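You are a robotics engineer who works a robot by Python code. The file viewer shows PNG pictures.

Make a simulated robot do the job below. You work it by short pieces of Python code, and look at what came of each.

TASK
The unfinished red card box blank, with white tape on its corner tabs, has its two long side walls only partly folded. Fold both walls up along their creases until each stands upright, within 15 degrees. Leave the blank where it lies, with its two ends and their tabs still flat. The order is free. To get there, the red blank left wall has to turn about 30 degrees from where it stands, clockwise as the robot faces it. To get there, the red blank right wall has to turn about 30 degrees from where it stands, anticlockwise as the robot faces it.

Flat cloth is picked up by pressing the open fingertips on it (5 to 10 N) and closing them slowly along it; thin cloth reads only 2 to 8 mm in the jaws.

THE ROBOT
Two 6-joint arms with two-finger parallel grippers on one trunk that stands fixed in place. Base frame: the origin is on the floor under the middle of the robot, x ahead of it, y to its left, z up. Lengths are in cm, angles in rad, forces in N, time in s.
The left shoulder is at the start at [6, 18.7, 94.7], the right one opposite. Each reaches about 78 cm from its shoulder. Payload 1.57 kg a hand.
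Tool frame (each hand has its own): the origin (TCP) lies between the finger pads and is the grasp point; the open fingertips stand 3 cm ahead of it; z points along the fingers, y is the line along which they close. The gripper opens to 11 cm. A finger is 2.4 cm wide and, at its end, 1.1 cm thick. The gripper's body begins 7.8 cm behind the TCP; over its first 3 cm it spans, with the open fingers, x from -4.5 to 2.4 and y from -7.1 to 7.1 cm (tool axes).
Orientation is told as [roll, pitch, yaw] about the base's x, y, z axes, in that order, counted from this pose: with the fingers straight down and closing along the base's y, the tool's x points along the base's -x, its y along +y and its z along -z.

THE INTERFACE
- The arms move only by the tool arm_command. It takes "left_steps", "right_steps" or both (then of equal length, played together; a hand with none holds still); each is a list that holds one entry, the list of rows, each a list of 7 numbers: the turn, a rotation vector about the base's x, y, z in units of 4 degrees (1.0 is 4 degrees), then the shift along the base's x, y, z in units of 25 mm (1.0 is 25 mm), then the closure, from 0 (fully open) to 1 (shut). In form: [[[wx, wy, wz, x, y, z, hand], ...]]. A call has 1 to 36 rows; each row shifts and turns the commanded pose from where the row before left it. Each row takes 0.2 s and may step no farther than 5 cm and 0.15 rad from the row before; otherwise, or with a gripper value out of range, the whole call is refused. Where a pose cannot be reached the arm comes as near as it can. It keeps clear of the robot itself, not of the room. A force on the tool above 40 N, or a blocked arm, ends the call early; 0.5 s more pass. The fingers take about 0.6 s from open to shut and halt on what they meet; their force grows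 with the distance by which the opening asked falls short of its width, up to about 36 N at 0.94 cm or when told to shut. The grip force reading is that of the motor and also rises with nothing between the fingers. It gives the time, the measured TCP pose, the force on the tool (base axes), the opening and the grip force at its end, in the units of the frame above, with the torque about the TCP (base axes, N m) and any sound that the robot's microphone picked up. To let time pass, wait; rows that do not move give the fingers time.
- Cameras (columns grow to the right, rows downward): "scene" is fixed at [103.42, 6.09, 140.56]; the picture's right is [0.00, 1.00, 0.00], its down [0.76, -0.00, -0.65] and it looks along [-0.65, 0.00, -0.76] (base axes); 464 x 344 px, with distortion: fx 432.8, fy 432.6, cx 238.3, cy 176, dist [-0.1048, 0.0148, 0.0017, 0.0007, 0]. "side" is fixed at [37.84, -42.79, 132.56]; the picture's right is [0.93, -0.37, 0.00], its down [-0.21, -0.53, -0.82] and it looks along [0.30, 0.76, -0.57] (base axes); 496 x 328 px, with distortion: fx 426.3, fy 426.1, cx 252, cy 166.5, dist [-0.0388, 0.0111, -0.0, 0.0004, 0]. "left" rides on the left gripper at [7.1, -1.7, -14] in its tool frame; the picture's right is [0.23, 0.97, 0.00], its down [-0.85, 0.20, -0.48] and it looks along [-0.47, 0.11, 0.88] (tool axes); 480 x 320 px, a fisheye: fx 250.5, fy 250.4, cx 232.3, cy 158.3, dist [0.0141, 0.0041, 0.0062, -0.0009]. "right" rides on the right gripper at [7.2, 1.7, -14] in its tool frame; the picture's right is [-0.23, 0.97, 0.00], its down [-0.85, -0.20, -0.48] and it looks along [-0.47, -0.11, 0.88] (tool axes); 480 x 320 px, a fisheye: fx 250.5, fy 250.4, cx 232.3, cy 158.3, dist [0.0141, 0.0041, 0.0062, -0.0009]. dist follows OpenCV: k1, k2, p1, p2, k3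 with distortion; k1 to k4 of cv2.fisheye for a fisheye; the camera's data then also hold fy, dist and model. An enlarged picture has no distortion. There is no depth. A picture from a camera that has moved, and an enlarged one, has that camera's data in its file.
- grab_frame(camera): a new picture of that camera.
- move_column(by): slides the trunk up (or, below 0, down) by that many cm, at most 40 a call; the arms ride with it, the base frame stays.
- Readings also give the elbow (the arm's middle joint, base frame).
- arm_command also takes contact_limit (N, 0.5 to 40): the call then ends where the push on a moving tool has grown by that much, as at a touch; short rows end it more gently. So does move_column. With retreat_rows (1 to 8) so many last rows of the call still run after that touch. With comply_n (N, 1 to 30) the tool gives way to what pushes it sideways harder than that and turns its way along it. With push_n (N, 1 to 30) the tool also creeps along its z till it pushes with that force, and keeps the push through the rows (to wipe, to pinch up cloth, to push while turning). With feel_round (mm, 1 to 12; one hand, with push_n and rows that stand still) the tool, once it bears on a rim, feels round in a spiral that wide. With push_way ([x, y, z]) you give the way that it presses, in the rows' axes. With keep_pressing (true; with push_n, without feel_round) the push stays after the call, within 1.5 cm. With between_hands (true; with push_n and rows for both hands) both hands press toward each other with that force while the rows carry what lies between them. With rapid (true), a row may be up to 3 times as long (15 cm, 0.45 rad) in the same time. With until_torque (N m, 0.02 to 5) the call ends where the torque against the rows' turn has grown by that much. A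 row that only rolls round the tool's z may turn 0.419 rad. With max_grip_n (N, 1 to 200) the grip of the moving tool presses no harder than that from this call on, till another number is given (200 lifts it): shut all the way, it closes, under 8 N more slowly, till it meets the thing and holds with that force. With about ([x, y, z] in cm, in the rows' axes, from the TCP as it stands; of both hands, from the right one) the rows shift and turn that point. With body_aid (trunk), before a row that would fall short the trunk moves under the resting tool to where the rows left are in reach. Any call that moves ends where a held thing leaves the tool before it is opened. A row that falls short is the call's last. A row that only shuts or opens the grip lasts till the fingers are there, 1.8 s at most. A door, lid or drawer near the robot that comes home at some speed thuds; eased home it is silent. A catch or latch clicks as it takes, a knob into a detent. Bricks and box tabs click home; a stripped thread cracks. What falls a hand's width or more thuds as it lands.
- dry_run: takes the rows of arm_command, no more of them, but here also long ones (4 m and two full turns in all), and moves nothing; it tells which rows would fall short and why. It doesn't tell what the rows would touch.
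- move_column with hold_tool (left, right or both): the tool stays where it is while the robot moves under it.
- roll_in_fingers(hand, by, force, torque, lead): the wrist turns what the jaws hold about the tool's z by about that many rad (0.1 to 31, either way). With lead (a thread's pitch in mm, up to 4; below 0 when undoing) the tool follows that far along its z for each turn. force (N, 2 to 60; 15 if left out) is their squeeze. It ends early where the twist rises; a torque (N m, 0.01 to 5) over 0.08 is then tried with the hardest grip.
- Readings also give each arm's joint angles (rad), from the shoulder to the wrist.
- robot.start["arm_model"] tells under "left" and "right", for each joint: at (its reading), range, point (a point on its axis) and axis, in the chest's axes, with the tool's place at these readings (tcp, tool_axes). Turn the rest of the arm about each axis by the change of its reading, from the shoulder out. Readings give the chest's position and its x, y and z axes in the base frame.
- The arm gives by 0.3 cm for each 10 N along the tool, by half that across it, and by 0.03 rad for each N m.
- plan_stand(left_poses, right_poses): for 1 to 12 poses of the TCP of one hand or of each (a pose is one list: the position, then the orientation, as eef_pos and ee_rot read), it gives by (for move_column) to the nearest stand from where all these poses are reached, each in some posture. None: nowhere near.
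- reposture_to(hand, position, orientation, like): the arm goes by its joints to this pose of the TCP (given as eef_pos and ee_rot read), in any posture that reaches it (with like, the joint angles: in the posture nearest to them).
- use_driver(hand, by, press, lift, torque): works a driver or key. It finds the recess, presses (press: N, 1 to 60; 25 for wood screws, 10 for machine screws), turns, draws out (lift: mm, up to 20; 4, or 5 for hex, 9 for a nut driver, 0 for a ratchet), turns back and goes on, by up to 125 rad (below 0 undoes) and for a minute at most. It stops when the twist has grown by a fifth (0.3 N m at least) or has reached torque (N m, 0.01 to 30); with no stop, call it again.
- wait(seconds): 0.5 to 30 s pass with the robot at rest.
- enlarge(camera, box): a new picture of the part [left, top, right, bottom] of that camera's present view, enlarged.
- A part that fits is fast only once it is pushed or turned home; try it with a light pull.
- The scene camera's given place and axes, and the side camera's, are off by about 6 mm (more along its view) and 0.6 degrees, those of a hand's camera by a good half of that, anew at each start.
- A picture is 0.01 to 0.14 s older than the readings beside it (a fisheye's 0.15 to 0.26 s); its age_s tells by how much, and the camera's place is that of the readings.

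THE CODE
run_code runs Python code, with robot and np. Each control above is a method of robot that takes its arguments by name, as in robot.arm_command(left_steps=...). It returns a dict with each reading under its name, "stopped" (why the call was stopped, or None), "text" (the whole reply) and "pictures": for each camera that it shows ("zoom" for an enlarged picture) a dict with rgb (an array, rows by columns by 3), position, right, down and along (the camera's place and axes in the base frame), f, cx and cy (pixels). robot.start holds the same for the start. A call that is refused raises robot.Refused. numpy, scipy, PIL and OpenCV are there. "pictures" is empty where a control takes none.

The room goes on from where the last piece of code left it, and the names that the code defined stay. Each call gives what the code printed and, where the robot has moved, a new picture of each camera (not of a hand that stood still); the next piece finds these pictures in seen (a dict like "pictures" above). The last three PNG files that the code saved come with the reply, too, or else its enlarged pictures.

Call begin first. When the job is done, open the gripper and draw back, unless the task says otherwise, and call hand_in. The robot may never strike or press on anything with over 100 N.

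Request:
begin()

```text
The code runs in /workdir/runs/start0.
t: 0.0
left_eef_pos: [51.19, 24.48, 98.85]
left_ee_rot: [0.001, 0.002, 0.001]
left_contact_force: [0.6, -0.2, 0.1]
left_ft_torque: [-0.02, 0.02, 0.01]
left_finger_gap: 10.97
left_grip_force: 0.1
left_joint angles: [0.124, 0.775, 0.0, 0.497, 0.0, 1.868, -0.124]
left_elbow: [28.04, 21.23, 112.89]
right_eef_pos: [47.79, -12.05, 100.79]
right_ee_rot: [0.001, 0.002, 0.0]
right_contact_force: [-0.7, -0.3, 0.1]
right_ft_torque: [0.0, 0.01, -0.01]
right_finger_gap: 10.99
right_grip_force: 0.1
right_joint angles: [-0.155, 0.564, 0.0, 0.817, 0.0, 1.761, 0.155]
right_elbow: [23.91, -16.03, 117.1]
trunk travel left (down, up): [-47.5, 51.5]
chest position: [0.21, -0.04, 94.61]
chest axes: [[1.0, -0.0002, -0.0018], [0.0002, 1.0, -0.0003], [0.0018, 0.0003, 1.0]]
at 0 s; pictures: scene, right, left, side
```

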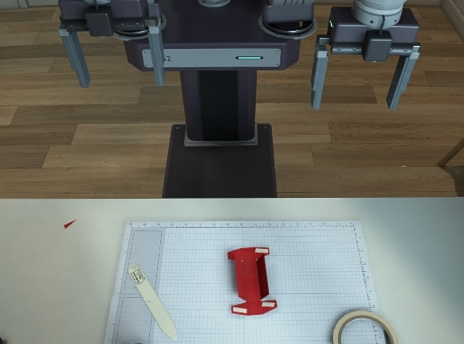

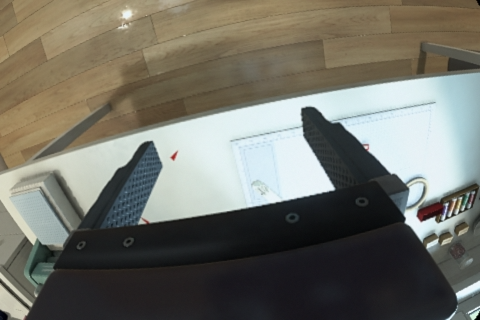

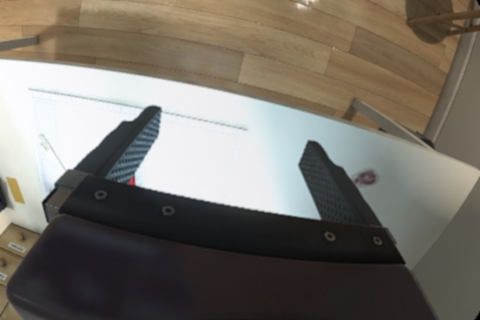

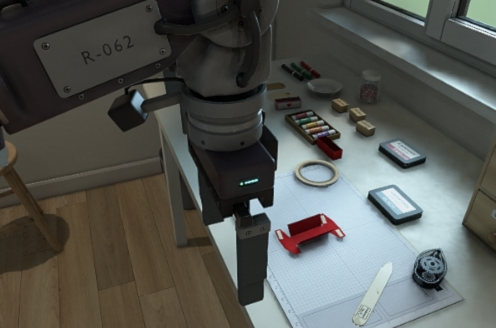

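```python
import cv2
from PIL import Image
print(robot.start.keys())
a=robot.enlarge(camera="scene", box=[208,235,298,325])
b=robot.enlarge(camera="side", box=[265,195,355,270])
for r in (a,b):
    z=r['pictures']['zoom']
    print({k:(v if k!='rgb' else v.shape) for k,v in z.items()})
print(robot.start['arm_model'])
for c,z in robot.start['pictures'].items():
    print(c,{k:(v if k!='rgb' else v.shape) for k,v in z.items()})
```

```text
dict_keys(['stopped', 'text', 't', 'left_eef_pos', 'left_ee_rot', 'left_contact_force', 'left_ft_torque', 'left_finger_gap', 'left_grip_force', 'left_joint angles', 'left_elbow', 'right_eef_pos', 'right_ee_rot', 'right_contact_force', 'right_ft_torque', 'right_finger_gap', 'right_grip_force', 'right_joint angles', 'right_elbow', 'trunk travel left (down, up)', 'chest position', 'chest axes', 'pictures', 'arm_model'])
{'position': array([103.42,   6.09, 140.56]), 'right': array([0.0025, 1.    , 0.    ]), 'down': array([ 0.7603, -0.0019, -0.6496]), 'along': array([-0.6496,  0.0016, -0.7603]), 'f': 1639.5, 'cx': 175.6, 'cy': -224.0, 'age_s': 0.096, 'rgb': (348, 464, 3)}
{'position': array([ 37.84, -42.79, 132.56]), 'right': array([ 0.9285, -0.3713,  0.    ]), 'down': array([-0.2123, -0.5309, -0.8204]), 'along': array([ 0.3046,  0.7618, -0.5718]), 'f': 1832.0, 'cx': -2.2, 'cy': -122.7, 'age_s': 0.109, 'rgb': (324, 496, 3)}
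{'left': {'at': [0.12409, 0.7751, 0.0, 0.49777, 0.0, 1.86803, -0.12427], 'range': [[-2.25147, 2.25147], [-0.31416, 2.70526], [0.0, 0.0], [0.03491, 2.56563], [-2.86234, 2.86234], [-0.95993, 2.00713], [-3.00197, 3.00197]], 'point': [[5.84, 18.71, -9.95], [5.83, 18.7, 0.05], [11.77, 19.44, 6.18], [28.0, 21.47, 18.17], [34.64, 22.3, 23.73], [50.84, 24.31, 28.78], [50.86, 24.32, 21.78]], 'axis': [[-0.0018, -0.0003, 1.0], [-0.1237, 0.9923, 0.0001], [0.0, 0.0, 0.0], [-0.1237, 0.9923, 0.0001], [-0.948, -0.1182, -0.2954], [-0.1237, 0.9923, 0.0002], [-0.0026, -0.0005, 1.0]], 'slides': [False, False, False, False, False, False, False], 'tcp': [50.91, 24.33, 4.48], 'tool_axes': [[-1.0, 0.0002, -0.0026], [0.0002, 1.0, 0.0005], [0.0026, 0.0005, -1.0]]}, 'right': {'at': [-0.15586, 0.56287, 0.0, 0.81734, -0.00017, 1.76051, 0.15603], 'range': [[-2.25147, 2.25147], [-0.31416, 2.70526], [0.0, 0.0], [0.03491, 2.56563], [-2.86234, 2.86234], [-0.95993, 2.00713], [-3.00197, 3.00197]], 'point': [[5.84, -18.77, -9.96], [5.83, -18.77, 0.04], [10.33, -18.06, 7.29], [23.64, -15.97, 22.45], [30.8, -14.85, 27.27], [47.37, -12.24, 30.53], [47.39, -12.24, 23.53]], 'axis': [[0.0018, 0.0003, -1.0], [-0.1552, 0.9879, 0.0001], [0.0, 0.0, 0.0], [-0.1552, 0.9879, 0.0001], [0.9697, 0.1523, 0.1912], [-0.1551, 0.9879, -0.0001], [0.0027, 0.0003, -1.0]], 'slides': [False, False, False, False, False, False, False], 'tcp': [47.44, -12.24, 6.23], 'tool_axes': [[-1.0, 0.0003, -0.0027], [0.0003, 1.0, 0.0003], [0.0027, 0.0003, -1.0]]}}
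scene {'position': array([103.42,   6.09, 140.56]), 'right': array([0.0025, 1.    , 0.    ]), 'down': array([ 0.7603, -0.0019, -0.6496]), 'along': array([-0.6496,  0.0016, -0.7603]), 'f': 432.8, 'cx': 238.3, 'cy': 176.0, 'fy': 432.6, 'dist': array([-0.1048,  0.0148,  0.0017,  0.0007,  0.    ]), 'model': 'radial', 'age_s': 0.096, 'rgb': (344, 464, 3)}
right {'position': array([ 40.72, -10.4 , 114.63]), 'right': array([ 2.286e-01,  9.735e-01, -1.000e-04]), 'down': array([ 0.8554, -0.2008,  0.4775]), 'along': array([ 0.4649, -0.1093, -0.8786]), 'f': 250.5, 'cx': 232.3, 'cy': 158.3, 'fy': 250.4, 'dist': array([ 0.0141,  0.0041,  0.0062, -0.0009]), 'model': 'fisheye', 'age_s': 0.176, 'rgb': (320, 480, 3)}
left {'position': array([ 44.18,  22.93, 112.94]), 'right': array([-2.272e-01,  9.738e-01, -3.000e-04]), 'down': array([0.8554, 0.1997, 0.4779]), 'along': array([ 0.4655,  0.1082, -0.8784]), 'f': 250.5, 'cx': 232.3, 'cy': 158.3, 'fy': 250.4, 'dist': array([ 0.0141,  0.0041,  0.0062, -0.0009]), 'model': 'fisheye', 'age_s': 0.198, 'rgb': (320, 480, 3)}
side {'position': array([ 37.84, -42.79, 132.56]), 'right': array([ 0.9285, -0.3713,  0.    ]), 'down': array([-0.2123, -0.5309, -0.8204]), 'along': array([ 0.3046,  0.7618, -0.5718]), 'f': 426.3, 'cx': 252.0, 'cy': 166.5, 'fy': 426.1, 'dist': array([-0.0388,  0.0111, -0.    ,  0.0004,  0.    ]), 'model': 'radial', 'age_s': 0.109, 'rgb': (328, 496, 3)}
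at 0 s; pictures: 002_zoom.png, 003_zoom.png
```

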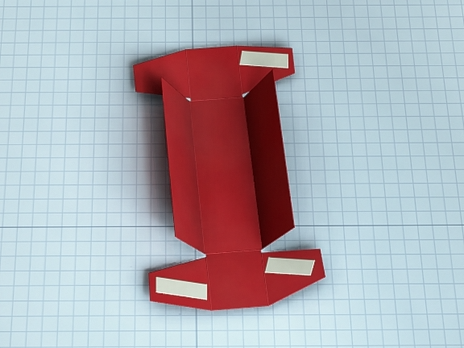

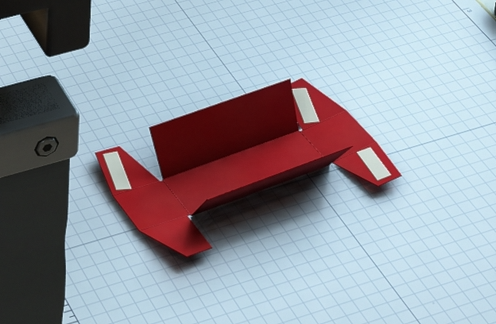

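```python
a=robot.enlarge(camera="scene", box=[218,242,292,320])['pictures']['zoom']
b=robot.enlarge(camera="side", box=[270,203,352,260])['pictures']['zoom']
def up(z,name,s=2):
    im=Image.fromarray(z['rgb']).resize((z['rgb'].shape[1]*s,z['rgb'].shape[0]*s),Image.LANCZOS); im.save(name)
up(a,'a.png');up(b,'b.png')
for z in (a,b): print({k:(v if k!='rgb' else v.shape) for k,v in z.items()})
```

```text
{'position': array([103.42,   6.09, 140.56]), 'right': array([0.0025, 1.    , 0.    ]), 'down': array([ 0.7603, -0.0019, -0.6496]), 'along': array([-0.6496,  0.0016, -0.7603]), 'f': 1894.3, 'cx': 158.0, 'cy': -289.8, 'age_s': 0.096, 'rgb': (348, 464, 3)}
{'position': array([ 37.84, -42.79, 132.56]), 'right': array([ 0.9285, -0.3713,  0.    ]), 'down': array([-0.2123, -0.5309, -0.8204]), 'along': array([ 0.3046,  0.7618, -0.5718]), 'f': 2412.4, 'cx': -86.8, 'cy': -207.0, 'age_s': 0.109, 'rgb': (324, 496, 3)}
at 0 s; pictures: a.png, b.png
```

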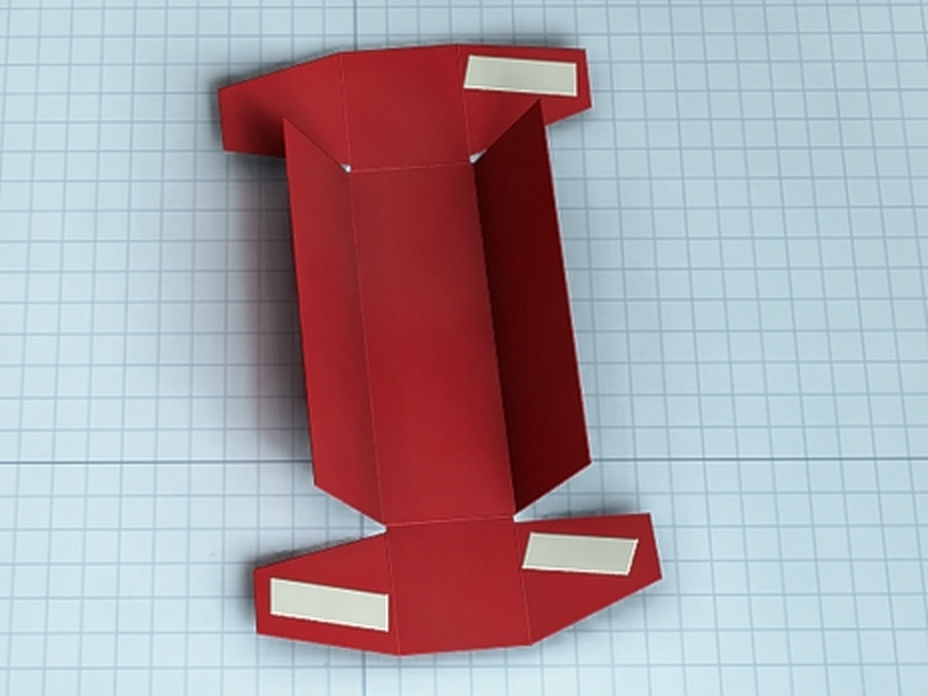

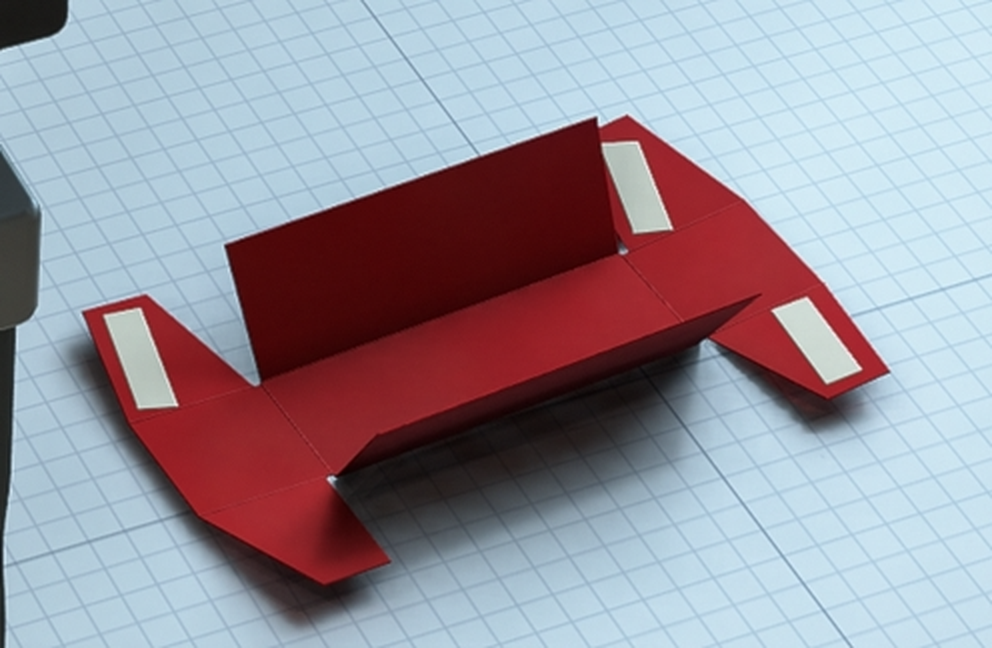

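```python
def ray(z,u,v,s=1):
    if s!=1:
        u=(u+0.5)/s-0.5; v=(v+0.5)/s-0.5
    x=(u-z['cx'])/z['f']; y=(v-z['cy'])/z.get('fy',z['f'])
    if z.get('model')=='fisheye':
        p=cv2.fisheye.undistortPoints(np.array([[[x,y]]],float),np.eye(3),np.array(z['dist'],float))[0,0]; x,y=p
    elif z.get('model')=='radial':
        p=cv2.undistortPoints(np.array([[[x,y]]],float),np.eye(3),np.array(z['dist'],float))[0,0]; x,y=p
    d=x*np.array(z['right'])+y*np.array(z['down'])+np.array(z['along'])
    return np.array(z['position'],float), d/np.linalg.norm(d)
def tri(*rs):
    A=np.zeros((3,3));B=np.zeros(3)
    for o,d in rs:
        M=np.eye(3)-np.outer(d,d);A+=M;B+=M@o
    p=np.linalg.solve(A,B)
    return p,[float(np.linalg.norm((np.eye(3)-np.outer(d,d))@(p-o))) for o,d in rs]
def proj(z,p):
    p=np.atleast_2d(np.array(p,float))-np.array(z['position'])
    c=np.stack([p@z['right'],p@z['down'],p@z['along']],1)
    K=np.array([[z['f'],0,z['cx']],[0,z.get('fy',z['f']),z['cy']],[0,0,1]])
    if z.get('model')=='fisheye':
        return cv2.fisheye.projectPoints(c[:,None,:],np.zeros(3),np.zeros(3),K,np.array(z['dist'],float))[0][:,0]
    return cv2.projectPoints(c,np.zeros(3),np.zeros(3),K,np.array(z.get('dist',np.zeros(5)),float))[0][:,0]
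P={'nL':((472,162),(261,386)),'nR':((350,172),(335,476)),'fL':((514,515),(619,251)),'fR':((385,525),(702,341)),
'tnL':((541,99),(225,245)),'tfL':((591,462),(597,118)),'tnR':((283,118),(378,433)),'tfR':((315,484),(761,294)),
'e_nL':((458,44),(131,423)),'e_nR':((341,52),(202,517)),'e_fL':((530,645),(742,201)),'e_fR':((400,655),(825,285)),
'tab_nL1':((585,49),(83,312)),'tab_nL2':((591,106),(146,295)),'tab_nR1':((219,90),(326,585)),'tab_nR2':((224,150),(390,562)),
'tab_fL1':((662,577),(628,116)),'tab_fR1':((257,633),(889,372)),'tab_fR2':((254,570),(829,399))}
Q={}
for k,(p1,p2) in P.items():
    p,e=tri(ray(a,*p1,2),ray(b,*p2,2));Q[k]=p;print(k,p.round(2),np.round(e,2))
for k in ['nL','fL','nR','fR']:
    d=Q['t'+k]-Q[k];print(k,d.round(2),np.linalg.norm(d).round(2),np.degrees(np.arctan2(d[2],np.hypot(d[0],d[1]))).round(1))
print(np.linalg.norm(Q['nL']-Q['nR']),np.linalg.norm(Q['fL']-Q['fR']),np.linalg.norm(Q['fL']-Q['nL']))
```

```text
nL [66.49  9.2  75.11] [0.01 0.01]
nR [66.7   6.84 75.12] [0.01 0.01]
fL [73.72  9.79 75.15] [0.04 0.04]
fR [73.93  7.4  75.11] [0.01 0.01]
tnL [66.33 10.47 77.26] [0.01 0.01]
tfL [73.72 11.04 77.23] [0.01 0.01]
tnR [66.71  5.57 77.25] [0.04 0.04]
tfR [74.09  6.14 77.21] [0.01 0.01]
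e_nL [63.98  8.99 75.35] [0. 0.]
e_nR [64.16  6.66 75.33] [0.02 0.02]
e_fL [76.25  9.97 75.32] [0.03 0.03]
e_fR [76.45  7.63 75.32] [0.01 0.01]
tab_nL1 [64.23 11.49 75.58] [0. 0.]
tab_nL2 [65.45 11.56 75.48] [0.01 0.01]
tab_nR1 [65.2   4.27 75.67] [0. 0.]
tab_nR2 [66.44  4.41 75.56] [0.03 0.03]
tab_fL1 [75.21 12.32 75.76] [0.01 0.01]
tab_fR1 [76.15  5.12 75.62] [0.02 0.02]
tab_fR2 [74.94  5.04 75.51] [0. 0.]
nL [-0.15  1.27  2.15] 2.5 59.3
fL [-0.01  1.25  2.08] 2.43 59.1
nR [ 0.01 -1.27  2.13] 2.47 59.2
fR [ 0.16 -1.25  2.11] 2.46 59.0
2.375774619248761 2.4021543299900436 7.25749878897983
at 0 s; pictures: none, as the robot has not moved
```

```python
from scipy.spatial.transform import Rotation as Rot
R0=np.diag([-1.,1,-1])
def Rof(rpy): return Rot.from_euler('xyz',rpy).as_matrix()@R0
S={'last':robot.start}
CMD={h:[np.array(robot.start[h+'_eef_pos'],float),Rof(robot.start[h+'_ee_rot']),0.0] for h in('left','right')}
def rows_to(h,pos=None,rpy=None,grip=None,n=None,step=2.5,astep=0.1,frm=None):
    r=S['last']
    p0=np.array(r[h+'_eef_pos'],float);Ra=Rof(r[h+'_ee_rot']);g0=CMD[h][2]
    if frm is not None: p0,Ra,g0=frm
    p1=p0 if pos is None else np.array(pos,float)
    Rb=Ra if rpy is None else Rof(rpy)
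    g1=g0 if grip is None else grip
    rv=Rot.from_matrix(Rb@Ra.T).as_rotvec()
    if n is None: n=int(max(1,np.ceil(np.linalg.norm(p1-p0)/step),np.ceil(np.linalg.norm(rv)/astep)))
    return [list(map(float,list(np.degrees(rv)/4/n)+list((p1-p0)/2.5/n)+[g0+(g1-g0)*(i+1)/n])) for i in range(n)]
def show(r,h='left'):
    print('t',r['t'],'stop',r['stopped'],'pos',r[h+'_eef_pos'],'rot',r[h+'_ee_rot'],'F',r[h+'_contact_force'],'T',r[h+'_ft_torque'],'gap',r[h+'_finger_gap'],'gf',r[h+'_grip_force'])
def run(h,rows,**kw):
    r=robot.arm_command(**{h+'_steps':[rows]},**kw);S['last']=r;CMD[h][2]=rows[-1][6];show(r,h);return r
def go(h,pos=None,rpy=None,grip=None,n=None,step=2.5,astep=0.1,**kw):
    return run(h,rows_to(h,pos,rpy,grip,n,step,astep),**kw)
YAW=np.radians(4.55);PIT=np.radians(-40)
for pos in ([65,8,88],[68.5,8.2,79.5],[68.5,8.2,77.5]):
    print(robot.dry_run(left_steps=[rows_to('left',pos,[0,PIT,YAW])])['text'])
print(robot.plan_stand(left_poses=[[68.5,8.2,78,0,PIT,YAW],[65,8,88,0,PIT,YAW]])['text'])
```

```text
every row is in reach
every row is in reach
every row is in reach
by: 10.0
at 0 s; pictures: scene, side
```

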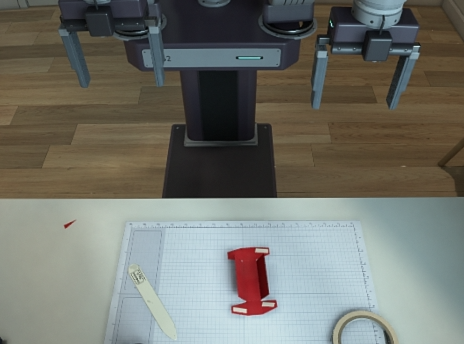

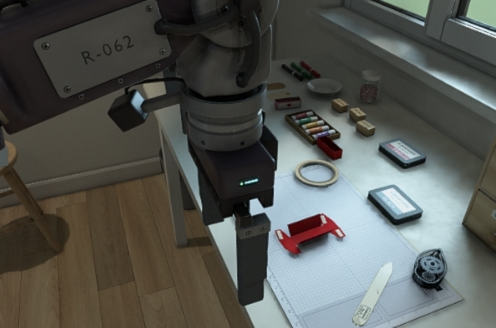

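```python
r=go('right',[41,-19,101])
r=go('left',[65,8,87],[0,PIT,YAW],grip=0.4)
print(r['left_joint angles'],r['left_elbow'])
```

```text
t 2.1 stop None pos [40.99, -19.14, 101.0] rot [0.001, 0.002, 0.0] F [-0.2, -0.4, 0.8] T [0.0, 0.0, -0.02] gap 10.99 gf 0.0
t 4.9 stop None pos [65.11, 7.84, 87.18] rot [-0.001, -0.699, 0.077] F [0.2, -0.7, -0.4] T [0.0, -0.01, 0.0] gap 6.55 gf 0.0
[-0.271, 0.702, 0.0, 1.344, -0.499, 0.475, 0.721] [26.15, 13.41, 114.51]
at 5 s; pictures: scene, right, left, side
```

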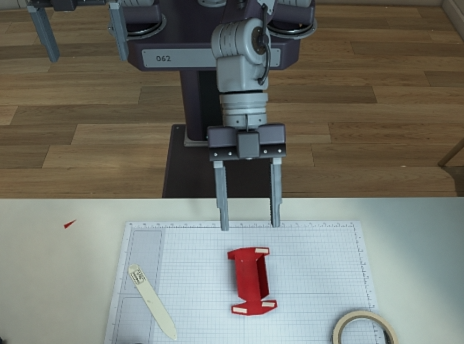

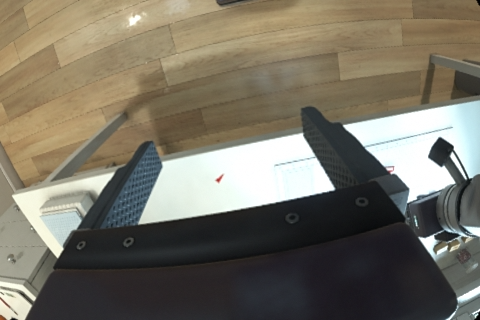

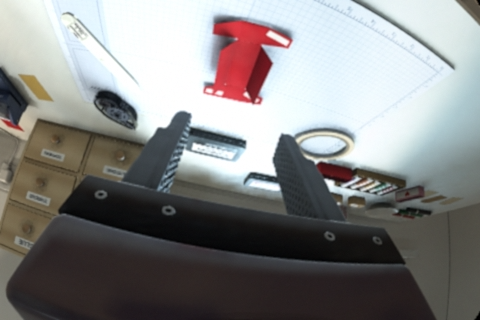

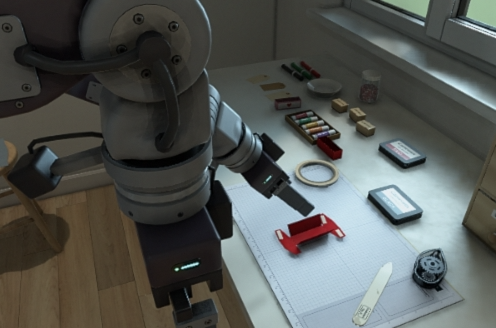

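```python
a=robot.enlarge(camera="scene", box=[200,170,300,245])['pictures']['zoom']
b=robot.enlarge(camera="side", box=[250,160,345,225])['pictures']['zoom']
c=robot.enlarge(camera="left", box=[160,5,320,165])['pictures']['zoom']
def tool(h='left'):
    r=S['last'];return np.array(r[h+'_eef_pos']),Rof(r[h+'_ee_rot']),r[h+'_finger_gap']
def ov(z,pts,name,s=2,lines=()):
    im=np.array(Image.fromarray(z['rgb']).resize((z['rgb'].shape[1]*s,z['rgb'].shape[0]*s),Image.LANCZOS))
    if len(pts):
        uv=(proj(z,pts)+0.5)*s-0.5
        for u,v in uv: cv2.circle(im,(int(round(u)),int(round(v))),3,(0,255,0),1)
        for i,j in lines: cv2.line(im,tuple(np.round(uv[i]).astype(int).tolist()),tuple(np.round(uv[j]).astype(int).tolist()),(255,255,0),1)
    Image.fromarray(im).save(name)
def tips(h='left'):
    p,R,g=tool(h)
    return [p+R@np.array([x,s*(g/2+t),3]) for s in(1,-1) for x in(1.2,-1.2) for t in (0,1.1)]
ov(a,tips(),'a.png');ov(b,tips(),'b.png');ov(c,tips()+list(Q.values()),'c.png')
```

```text
at 5 s; pictures: a.png, b.png, c.png
```

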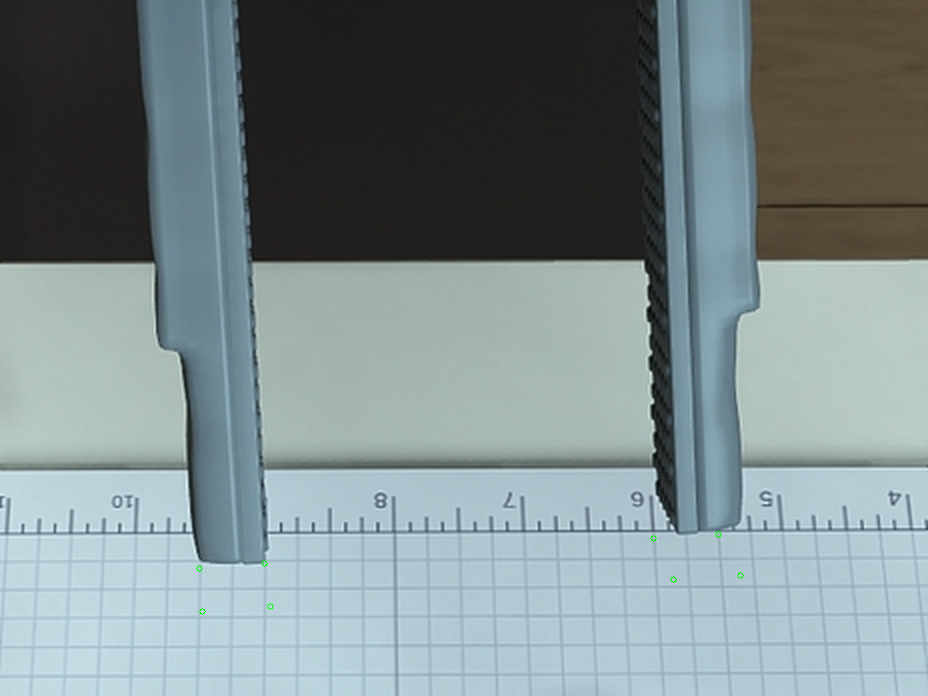

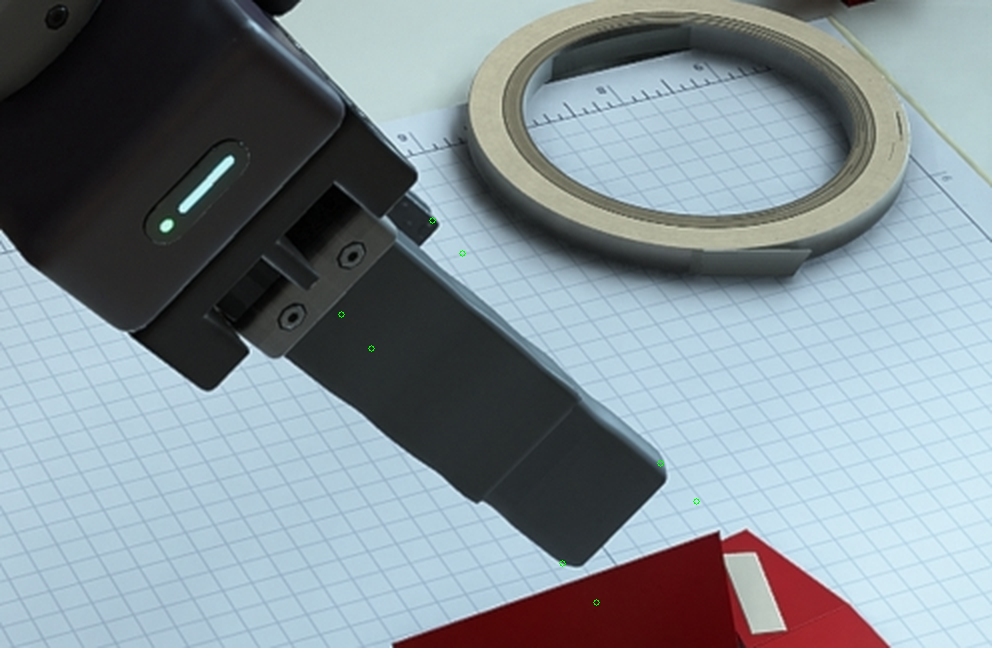

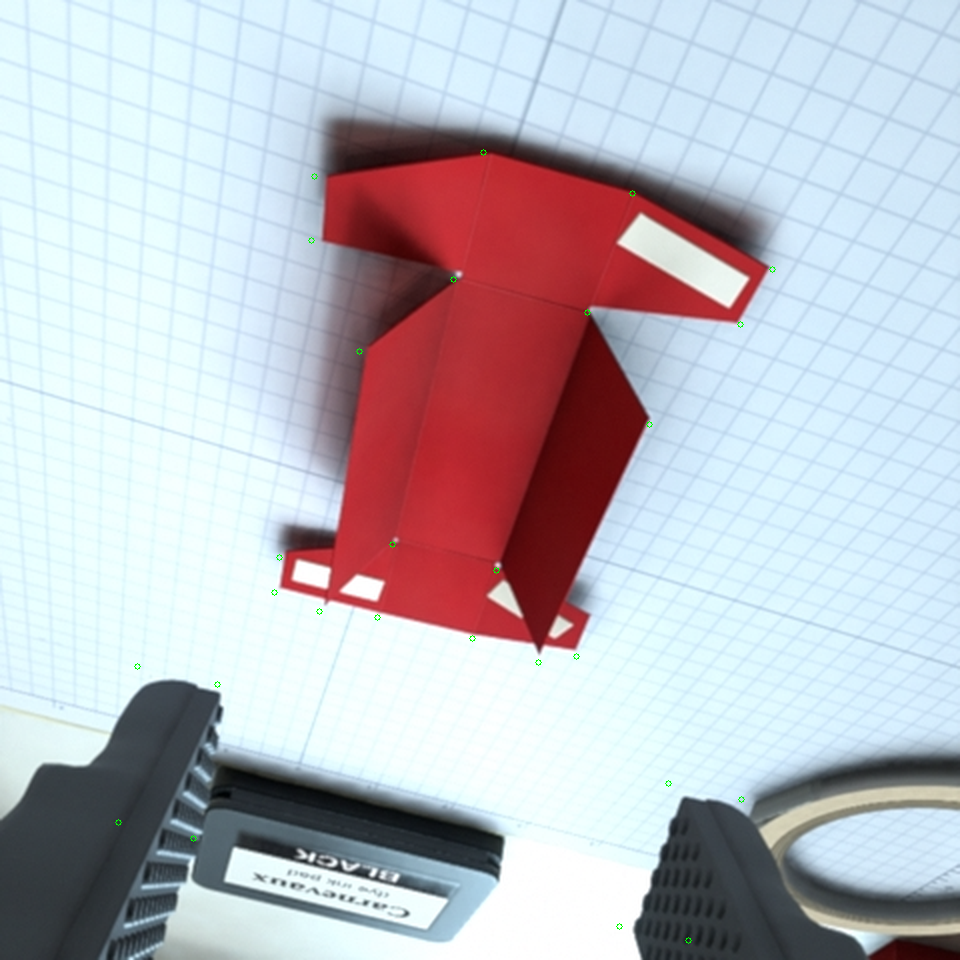

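```python
c0=c
r=go('left',[68.8,8.2,82],[0,PIT,YAW],grip=0.3,step=1.5)
a=robot.enlarge(camera="scene", box=[205,225,305,325])['pictures']['zoom']
b=robot.enlarge(camera="side", box=[265,185,365,265])['pictures']['zoom']
c=robot.enlarge(camera="left", box=[140,20,340,220])['pictures']['zoom']
c1=c
ov(a,tips(),'a.png');ov(b,tips(),'b.png');ov(c,tips()+list(Q.values()),'c.png')
```

```text
t 6.4 stop None pos [68.74, 8.18, 82.04] rot [0.002, -0.697, 0.078] F [1.1, -0.1, -0.2] T [0.03, 0.04, 0.0] gap 7.7 gf 0.0
at 6 s; pictures: scene, left, side, a.png, b.png, c.png
```

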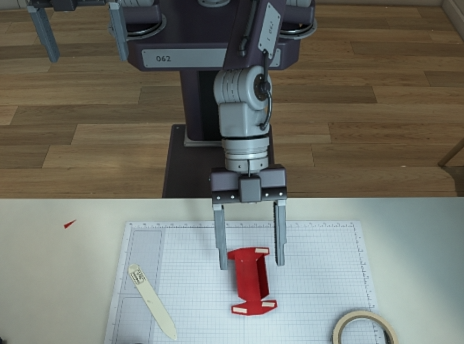

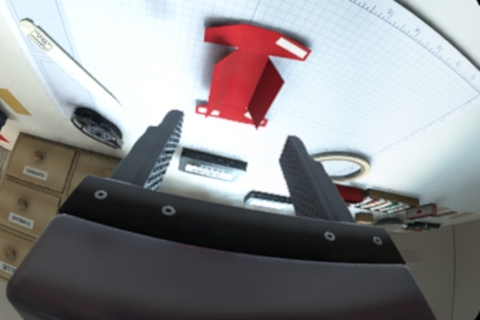

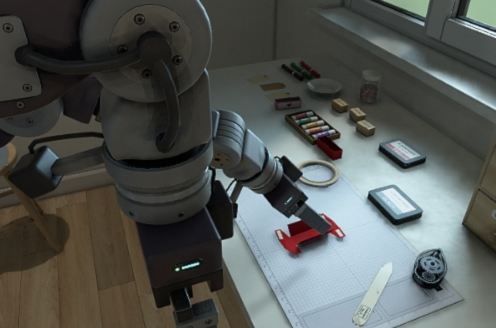

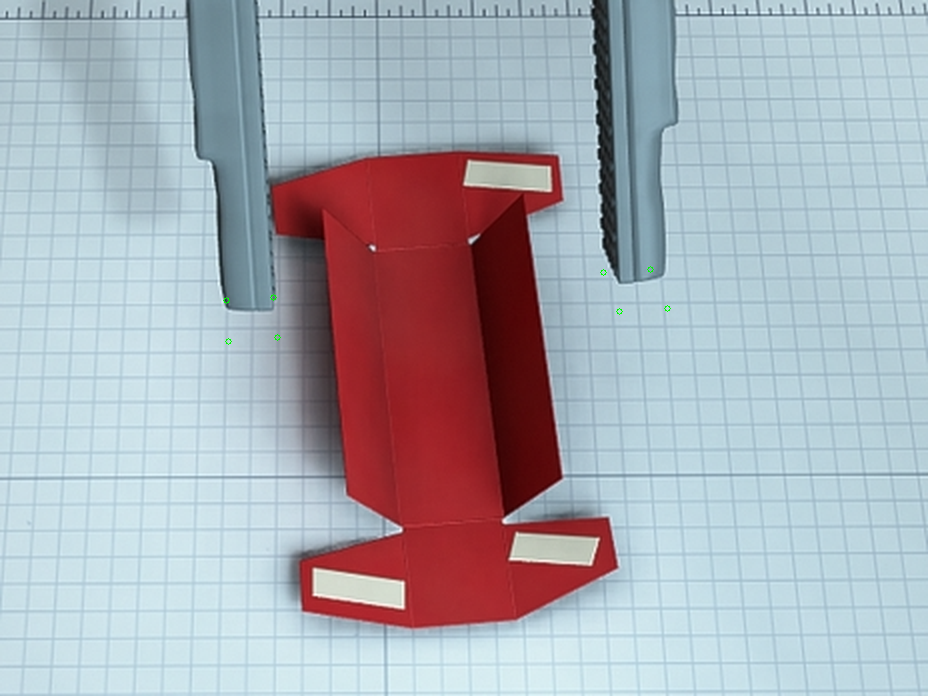

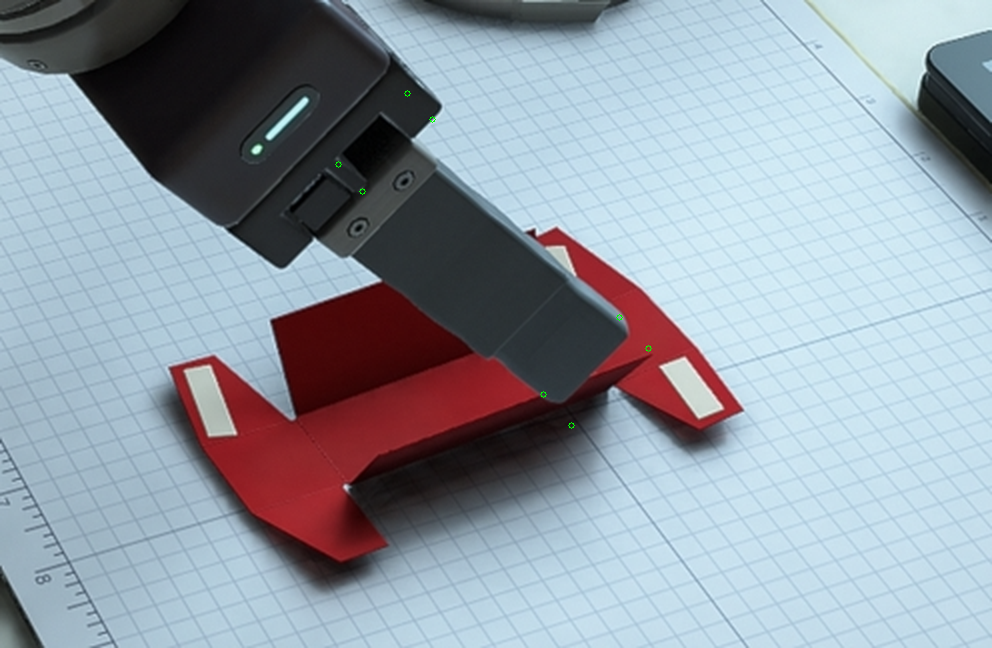

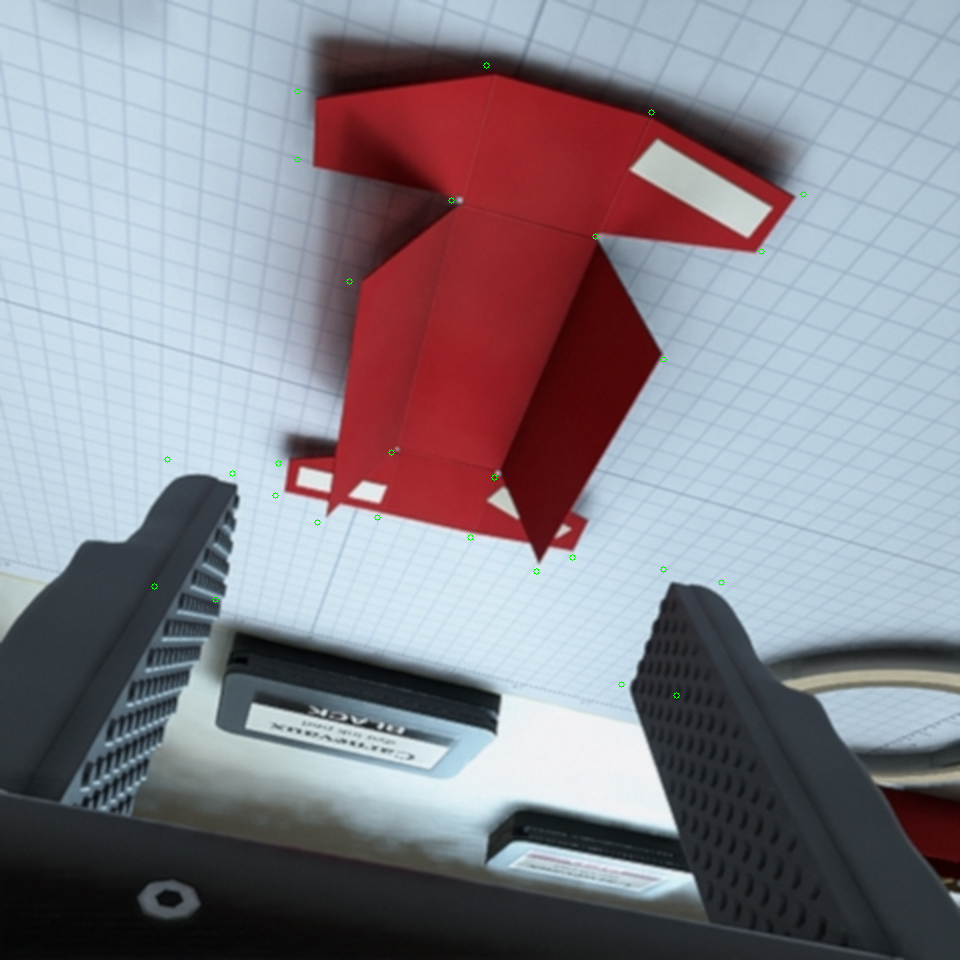

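```python
r=go('left',[69.3,8.25,79.3],[0,PIT,YAW],step=1.0)
r=go('left',[69.3,8.25,76.6],[0,PIT,YAW],step=0.15,contact_limit=2.0)
print(r['text'])
a=robot.enlarge(camera="scene", box=[205,225,305,325])['pictures']['zoom']
b=robot.enlarge(camera="side", box=[265,185,365,265])['pictures']['zoom']
c=robot.enlarge(camera="left", box=[140,20,340,220])['pictures']['zoom']
c2=c
ov(a,tips(),'a.png');ov(b,tips(),'b.png');ov(c,tips()+list(Q.values()),'c.png')
```

```text
t 7.3 stop None pos [69.21, 8.33, 79.17] rot [0.002, -0.697, 0.076] F [0.9, 0.0, 0.4] T [0.03, -0.01, -0.01] gap 7.7 gf 0.0
t 11.0 stop stopped in row 16 (left hand): the force on the tool changed by as much as was asked; the commanded pose now lies on the row's line, as far along as the tool got pos [69.38, 8.19, 77.44] rot [0.0, -0.695, 0.086] F [0.1, 0.3, 0.3] T [0.04, -0.05, 0.01] gap 7.66 gf 0.1
t: 11.0
left_eef_pos: [69.38, 8.19, 77.44]
left_ee_rot: [0.0, -0.695, 0.086]
left_contact_force: [0.1, 0.3, 0.3]
left_ft_torque: [0.04, -0.05, 0.01]
left_finger_gap: 7.66
left_grip_force: 0.1
left_joint angles: [-0.244, 1.025, 0.0, 1.11, -0.574, 0.396, 0.796]
left_elbow: [31.44, 12.42, 106.53]
right_eef_pos: [40.86, -19.19, 100.97]
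right_ee_rot: [0.001, 0.002, 0.0]
right_contact_force: [0.6, 0.1, -0.1]
right_ft_torque: [0.02, 0.01, -0.02]
right_finger_gap: 10.99
right_grip_force: 0.1
right_joint angles: [0.01, 0.229, 0.0, 1.333, 0.0, 1.581, -0.01]
right_elbow: [15.72, -18.97, 121.82]
left joints allow a turn about the tool's z of: [3.84, -2.094]
trunk travel left (down, up): [-47.5, 51.5]
chest position: [0.16, -0.04, 94.66]
chest axes: [[1.0, 0.0, -0.0017], [0.0, 1.0, 0.0004], [0.0017, -0.0004, 1.0]]
stopped in row 16 (left hand): the force on the tool changed by as much as was asked; the commanded pose now lies on the row's line, as far along as the tool got
at 11 s; pictures: scene, left, side, a.png, b.png, c.png
```

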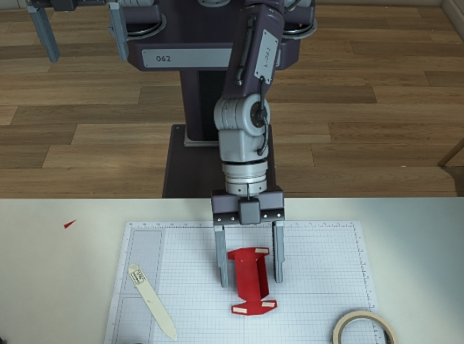

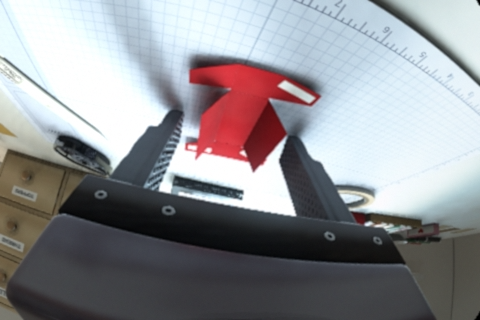

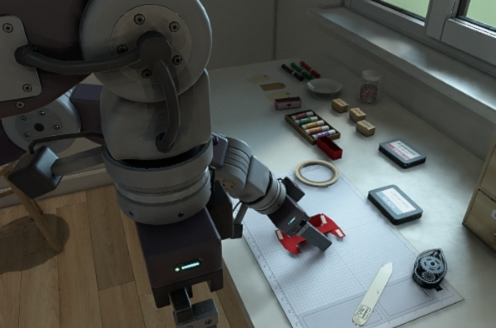

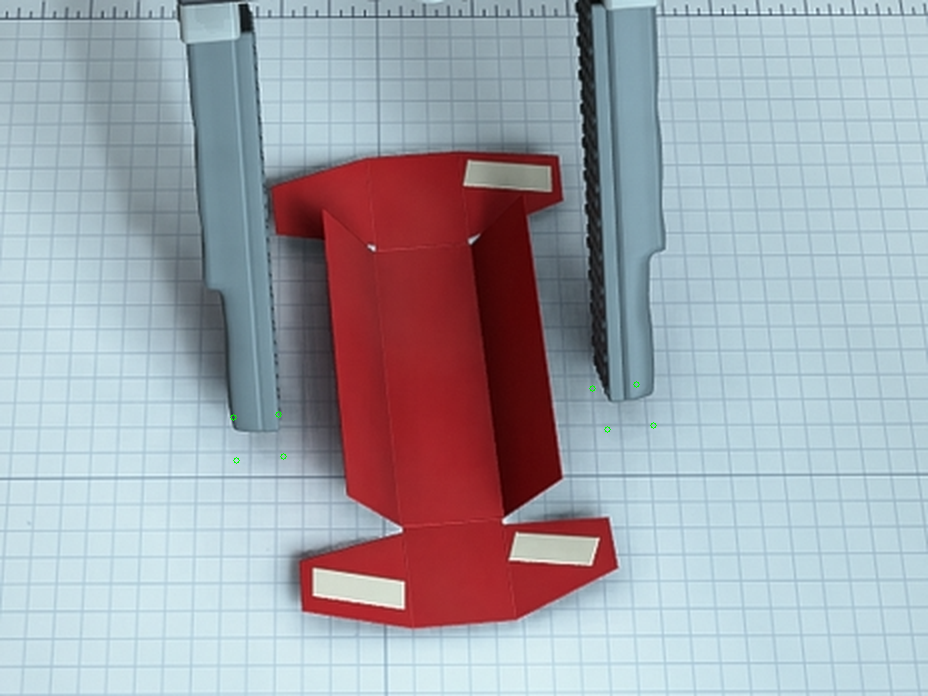

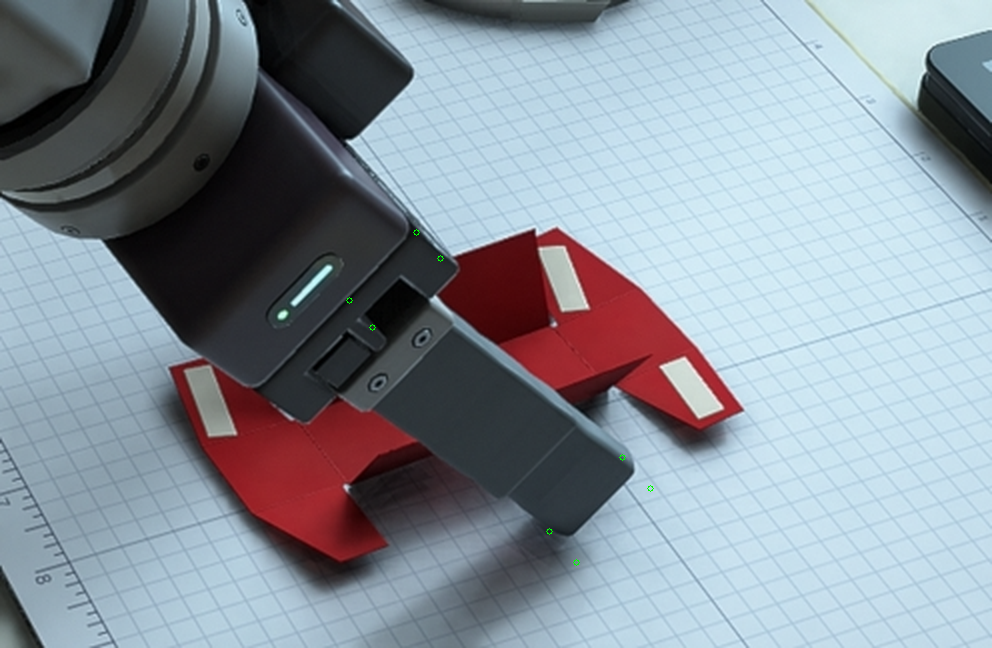

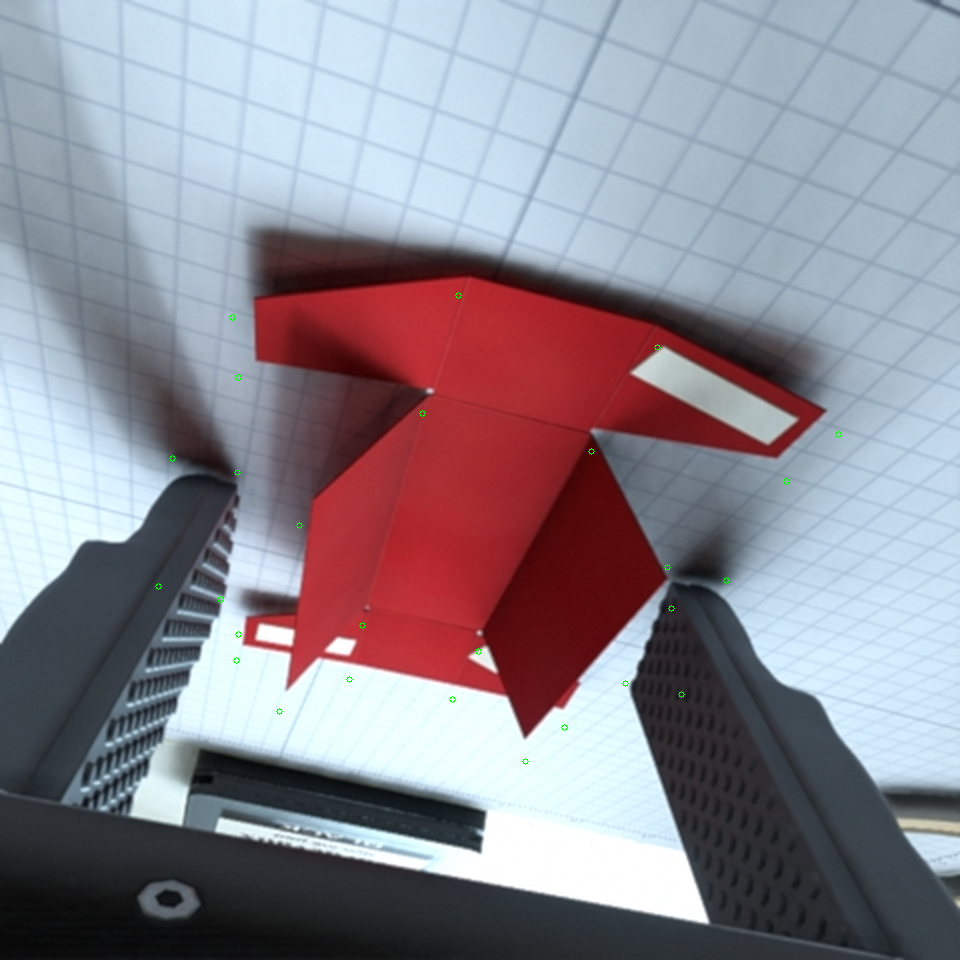

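```python
from scipy.optimize import least_squares
O0=dict(nR=(459,279),nL=(590,312),fR=(396,543),fL=(498,568),tnL=(649,418),tfL=(540,653),tnR=(367,347),tfR=(326,604))
O1=dict(nR=(461,205),nL=(597,236),fR=(398,451),fL=(498,474),tnL=(662,354),tfL=(540,563),tnR=(362,282),tfR=(327,516))
O2=dict(nR=(432,394),nL=(594,431),fR=(367,610),fL=(480,635),tnL=(668,578),tfL=(526,739),tnR=(314,498),tfR=(286,691))
for k in O0:
    p,e=tri(ray(c0,*O0[k],2),ray(c1,*O1[k],2),ray(c2,*O2[k],2));print(k,p.round(2),np.round(e,2),(p-Q[k]).round(2))
def model(x,y,z,yaw,aL,aR,W=2.4,L=7.35,H=2.48):
    R=Rot.from_euler('z',yaw,degrees=True).as_matrix();o=np.array([x,y,z]);M={}
    for e,sx in(('n',-1),('f',1)):
        for s,sy,an in(('L',1,aL),('R',-1,aR)):
            b_=np.array([sx*L/2,sy*W/2,0]);M[e+s]=o+R@b_
            M['t'+e+s]=o+R@(b_+H*np.array([0,sy*np.cos(np.radians(an)),np.sin(np.radians(an))]))
    return M
def fit(obs,x0=(70.5,8.3,74.6,4.5,60,60),s=2):
    def res(v):
        M=model(*v);out=[]
        for z,O in obs:
            uv=(proj(z,[M[k] for k in O])+0.5)*s-0.5
            out+=list((uv-np.array(list(O.values()))).ravel())
        return np.array(out)
    f=least_squares(res,x0);print(f.x.round(2),'rms',np.sqrt(np.mean(f.fun**2)).round(2));return f.x
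for o in((c0,O0),(c1,O1),(c2,O2)): fit([o])
# fingers' midpoint as the hand camera sees it
p,R,g=tool()
for uv in((238,484),(672,583)):
    o,d=ray(c2,*uv,2);ot=R.T@(o-p);dt=R.T@d
    print([(ot+dt*(zz-ot[2])/dt[2]).round(2) for zz in(2.8,3.0)])
```

```text
nR [67.66  7.08 74.04] [0.05 0.07 0.02] [ 0.96  0.25 -1.08]
nL [67.36  9.5  74.11] [0.03 0.03 0.02] [ 0.87  0.3  -1.  ]
fR [74.91  7.6  74.32] [0.03 0.08 0.05] [ 0.98  0.2  -0.79]
fL [74.7  10.04 74.34] [0.03 0.05 0.03] [ 0.98  0.25 -0.81]
tnL [67.08 10.74 76.41] [0.05 0.06 0.02] [ 0.75  0.27 -0.85]
tfL [74.4  11.25 76.55] [0.04 0.07 0.03] [ 0.69  0.21 -0.68]
tnR [67.59  5.73 76.32] [0.06 0.09 0.03] [ 0.88  0.16 -0.93]
tfR [74.77  6.29 76.56] [0.03 0.08 0.06] [ 0.68  0.15 -0.65]
[70.67  8.45 74.58  4.4  59.26 58.56] rms 1.78
[70.79  8.53 74.55  4.58 59.2  59.03] rms 1.41
[70.6   8.42 74.5   4.17 59.36 58.98] rms 1.79
[array([ 1.07, -3.76,  2.8 ]), array([ 1.  , -3.79,  3.  ])]
[array([1.  , 3.95, 2.8 ]), array([0.93, 4.01, 3.  ])]
at 11 s; pictures: none, as the robot has not moved
```

```python
YAW=np.radians(4.4)
def G(gap): return 1-gap/11.0
def pics(ovl=False):
    a=robot.enlarge(camera="scene", box=[212,238,296,322])['pictures']['zoom']
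    b=robot.enlarge(camera="side", box=[270,200,352,260])['pictures']['zoom']
    c=robot.enlarge(camera="left", box=[160,30,340,210])['pictures']['zoom']
    ov(a,[],'a.png');ov(b,[],'b.png');ov(c,[],'c.png')
    return a,b,c
r=go('left',[69.45,8.22,78.4],[0,PIT,YAW],step=0.4)
r=go('left',[69.45,8.22,78.4],[0,PIT,YAW],grip=G(5.4),n=5)
print(r['left_finger_gap'])
a,b,c=pics()
```

```text
t 11.9 stop None pos [69.39, 8.46, 78.3] rot [0.004, -0.705, 0.074] F [-0.6, -0.2, -0.1] T [-0.04, 0.01, -0.03] gap 7.7 gf 0.1
t 13.0 stop None pos [69.54, 8.0, 78.37] rot [-0.005, -0.702, 0.08] F [0.1, 0.0, -0.6] T [0.03, -0.02, 0.02] gap 5.35 gf 0.0
5.35
at 13 s; pictures: scene, left, side, a.png, b.png, c.png
```

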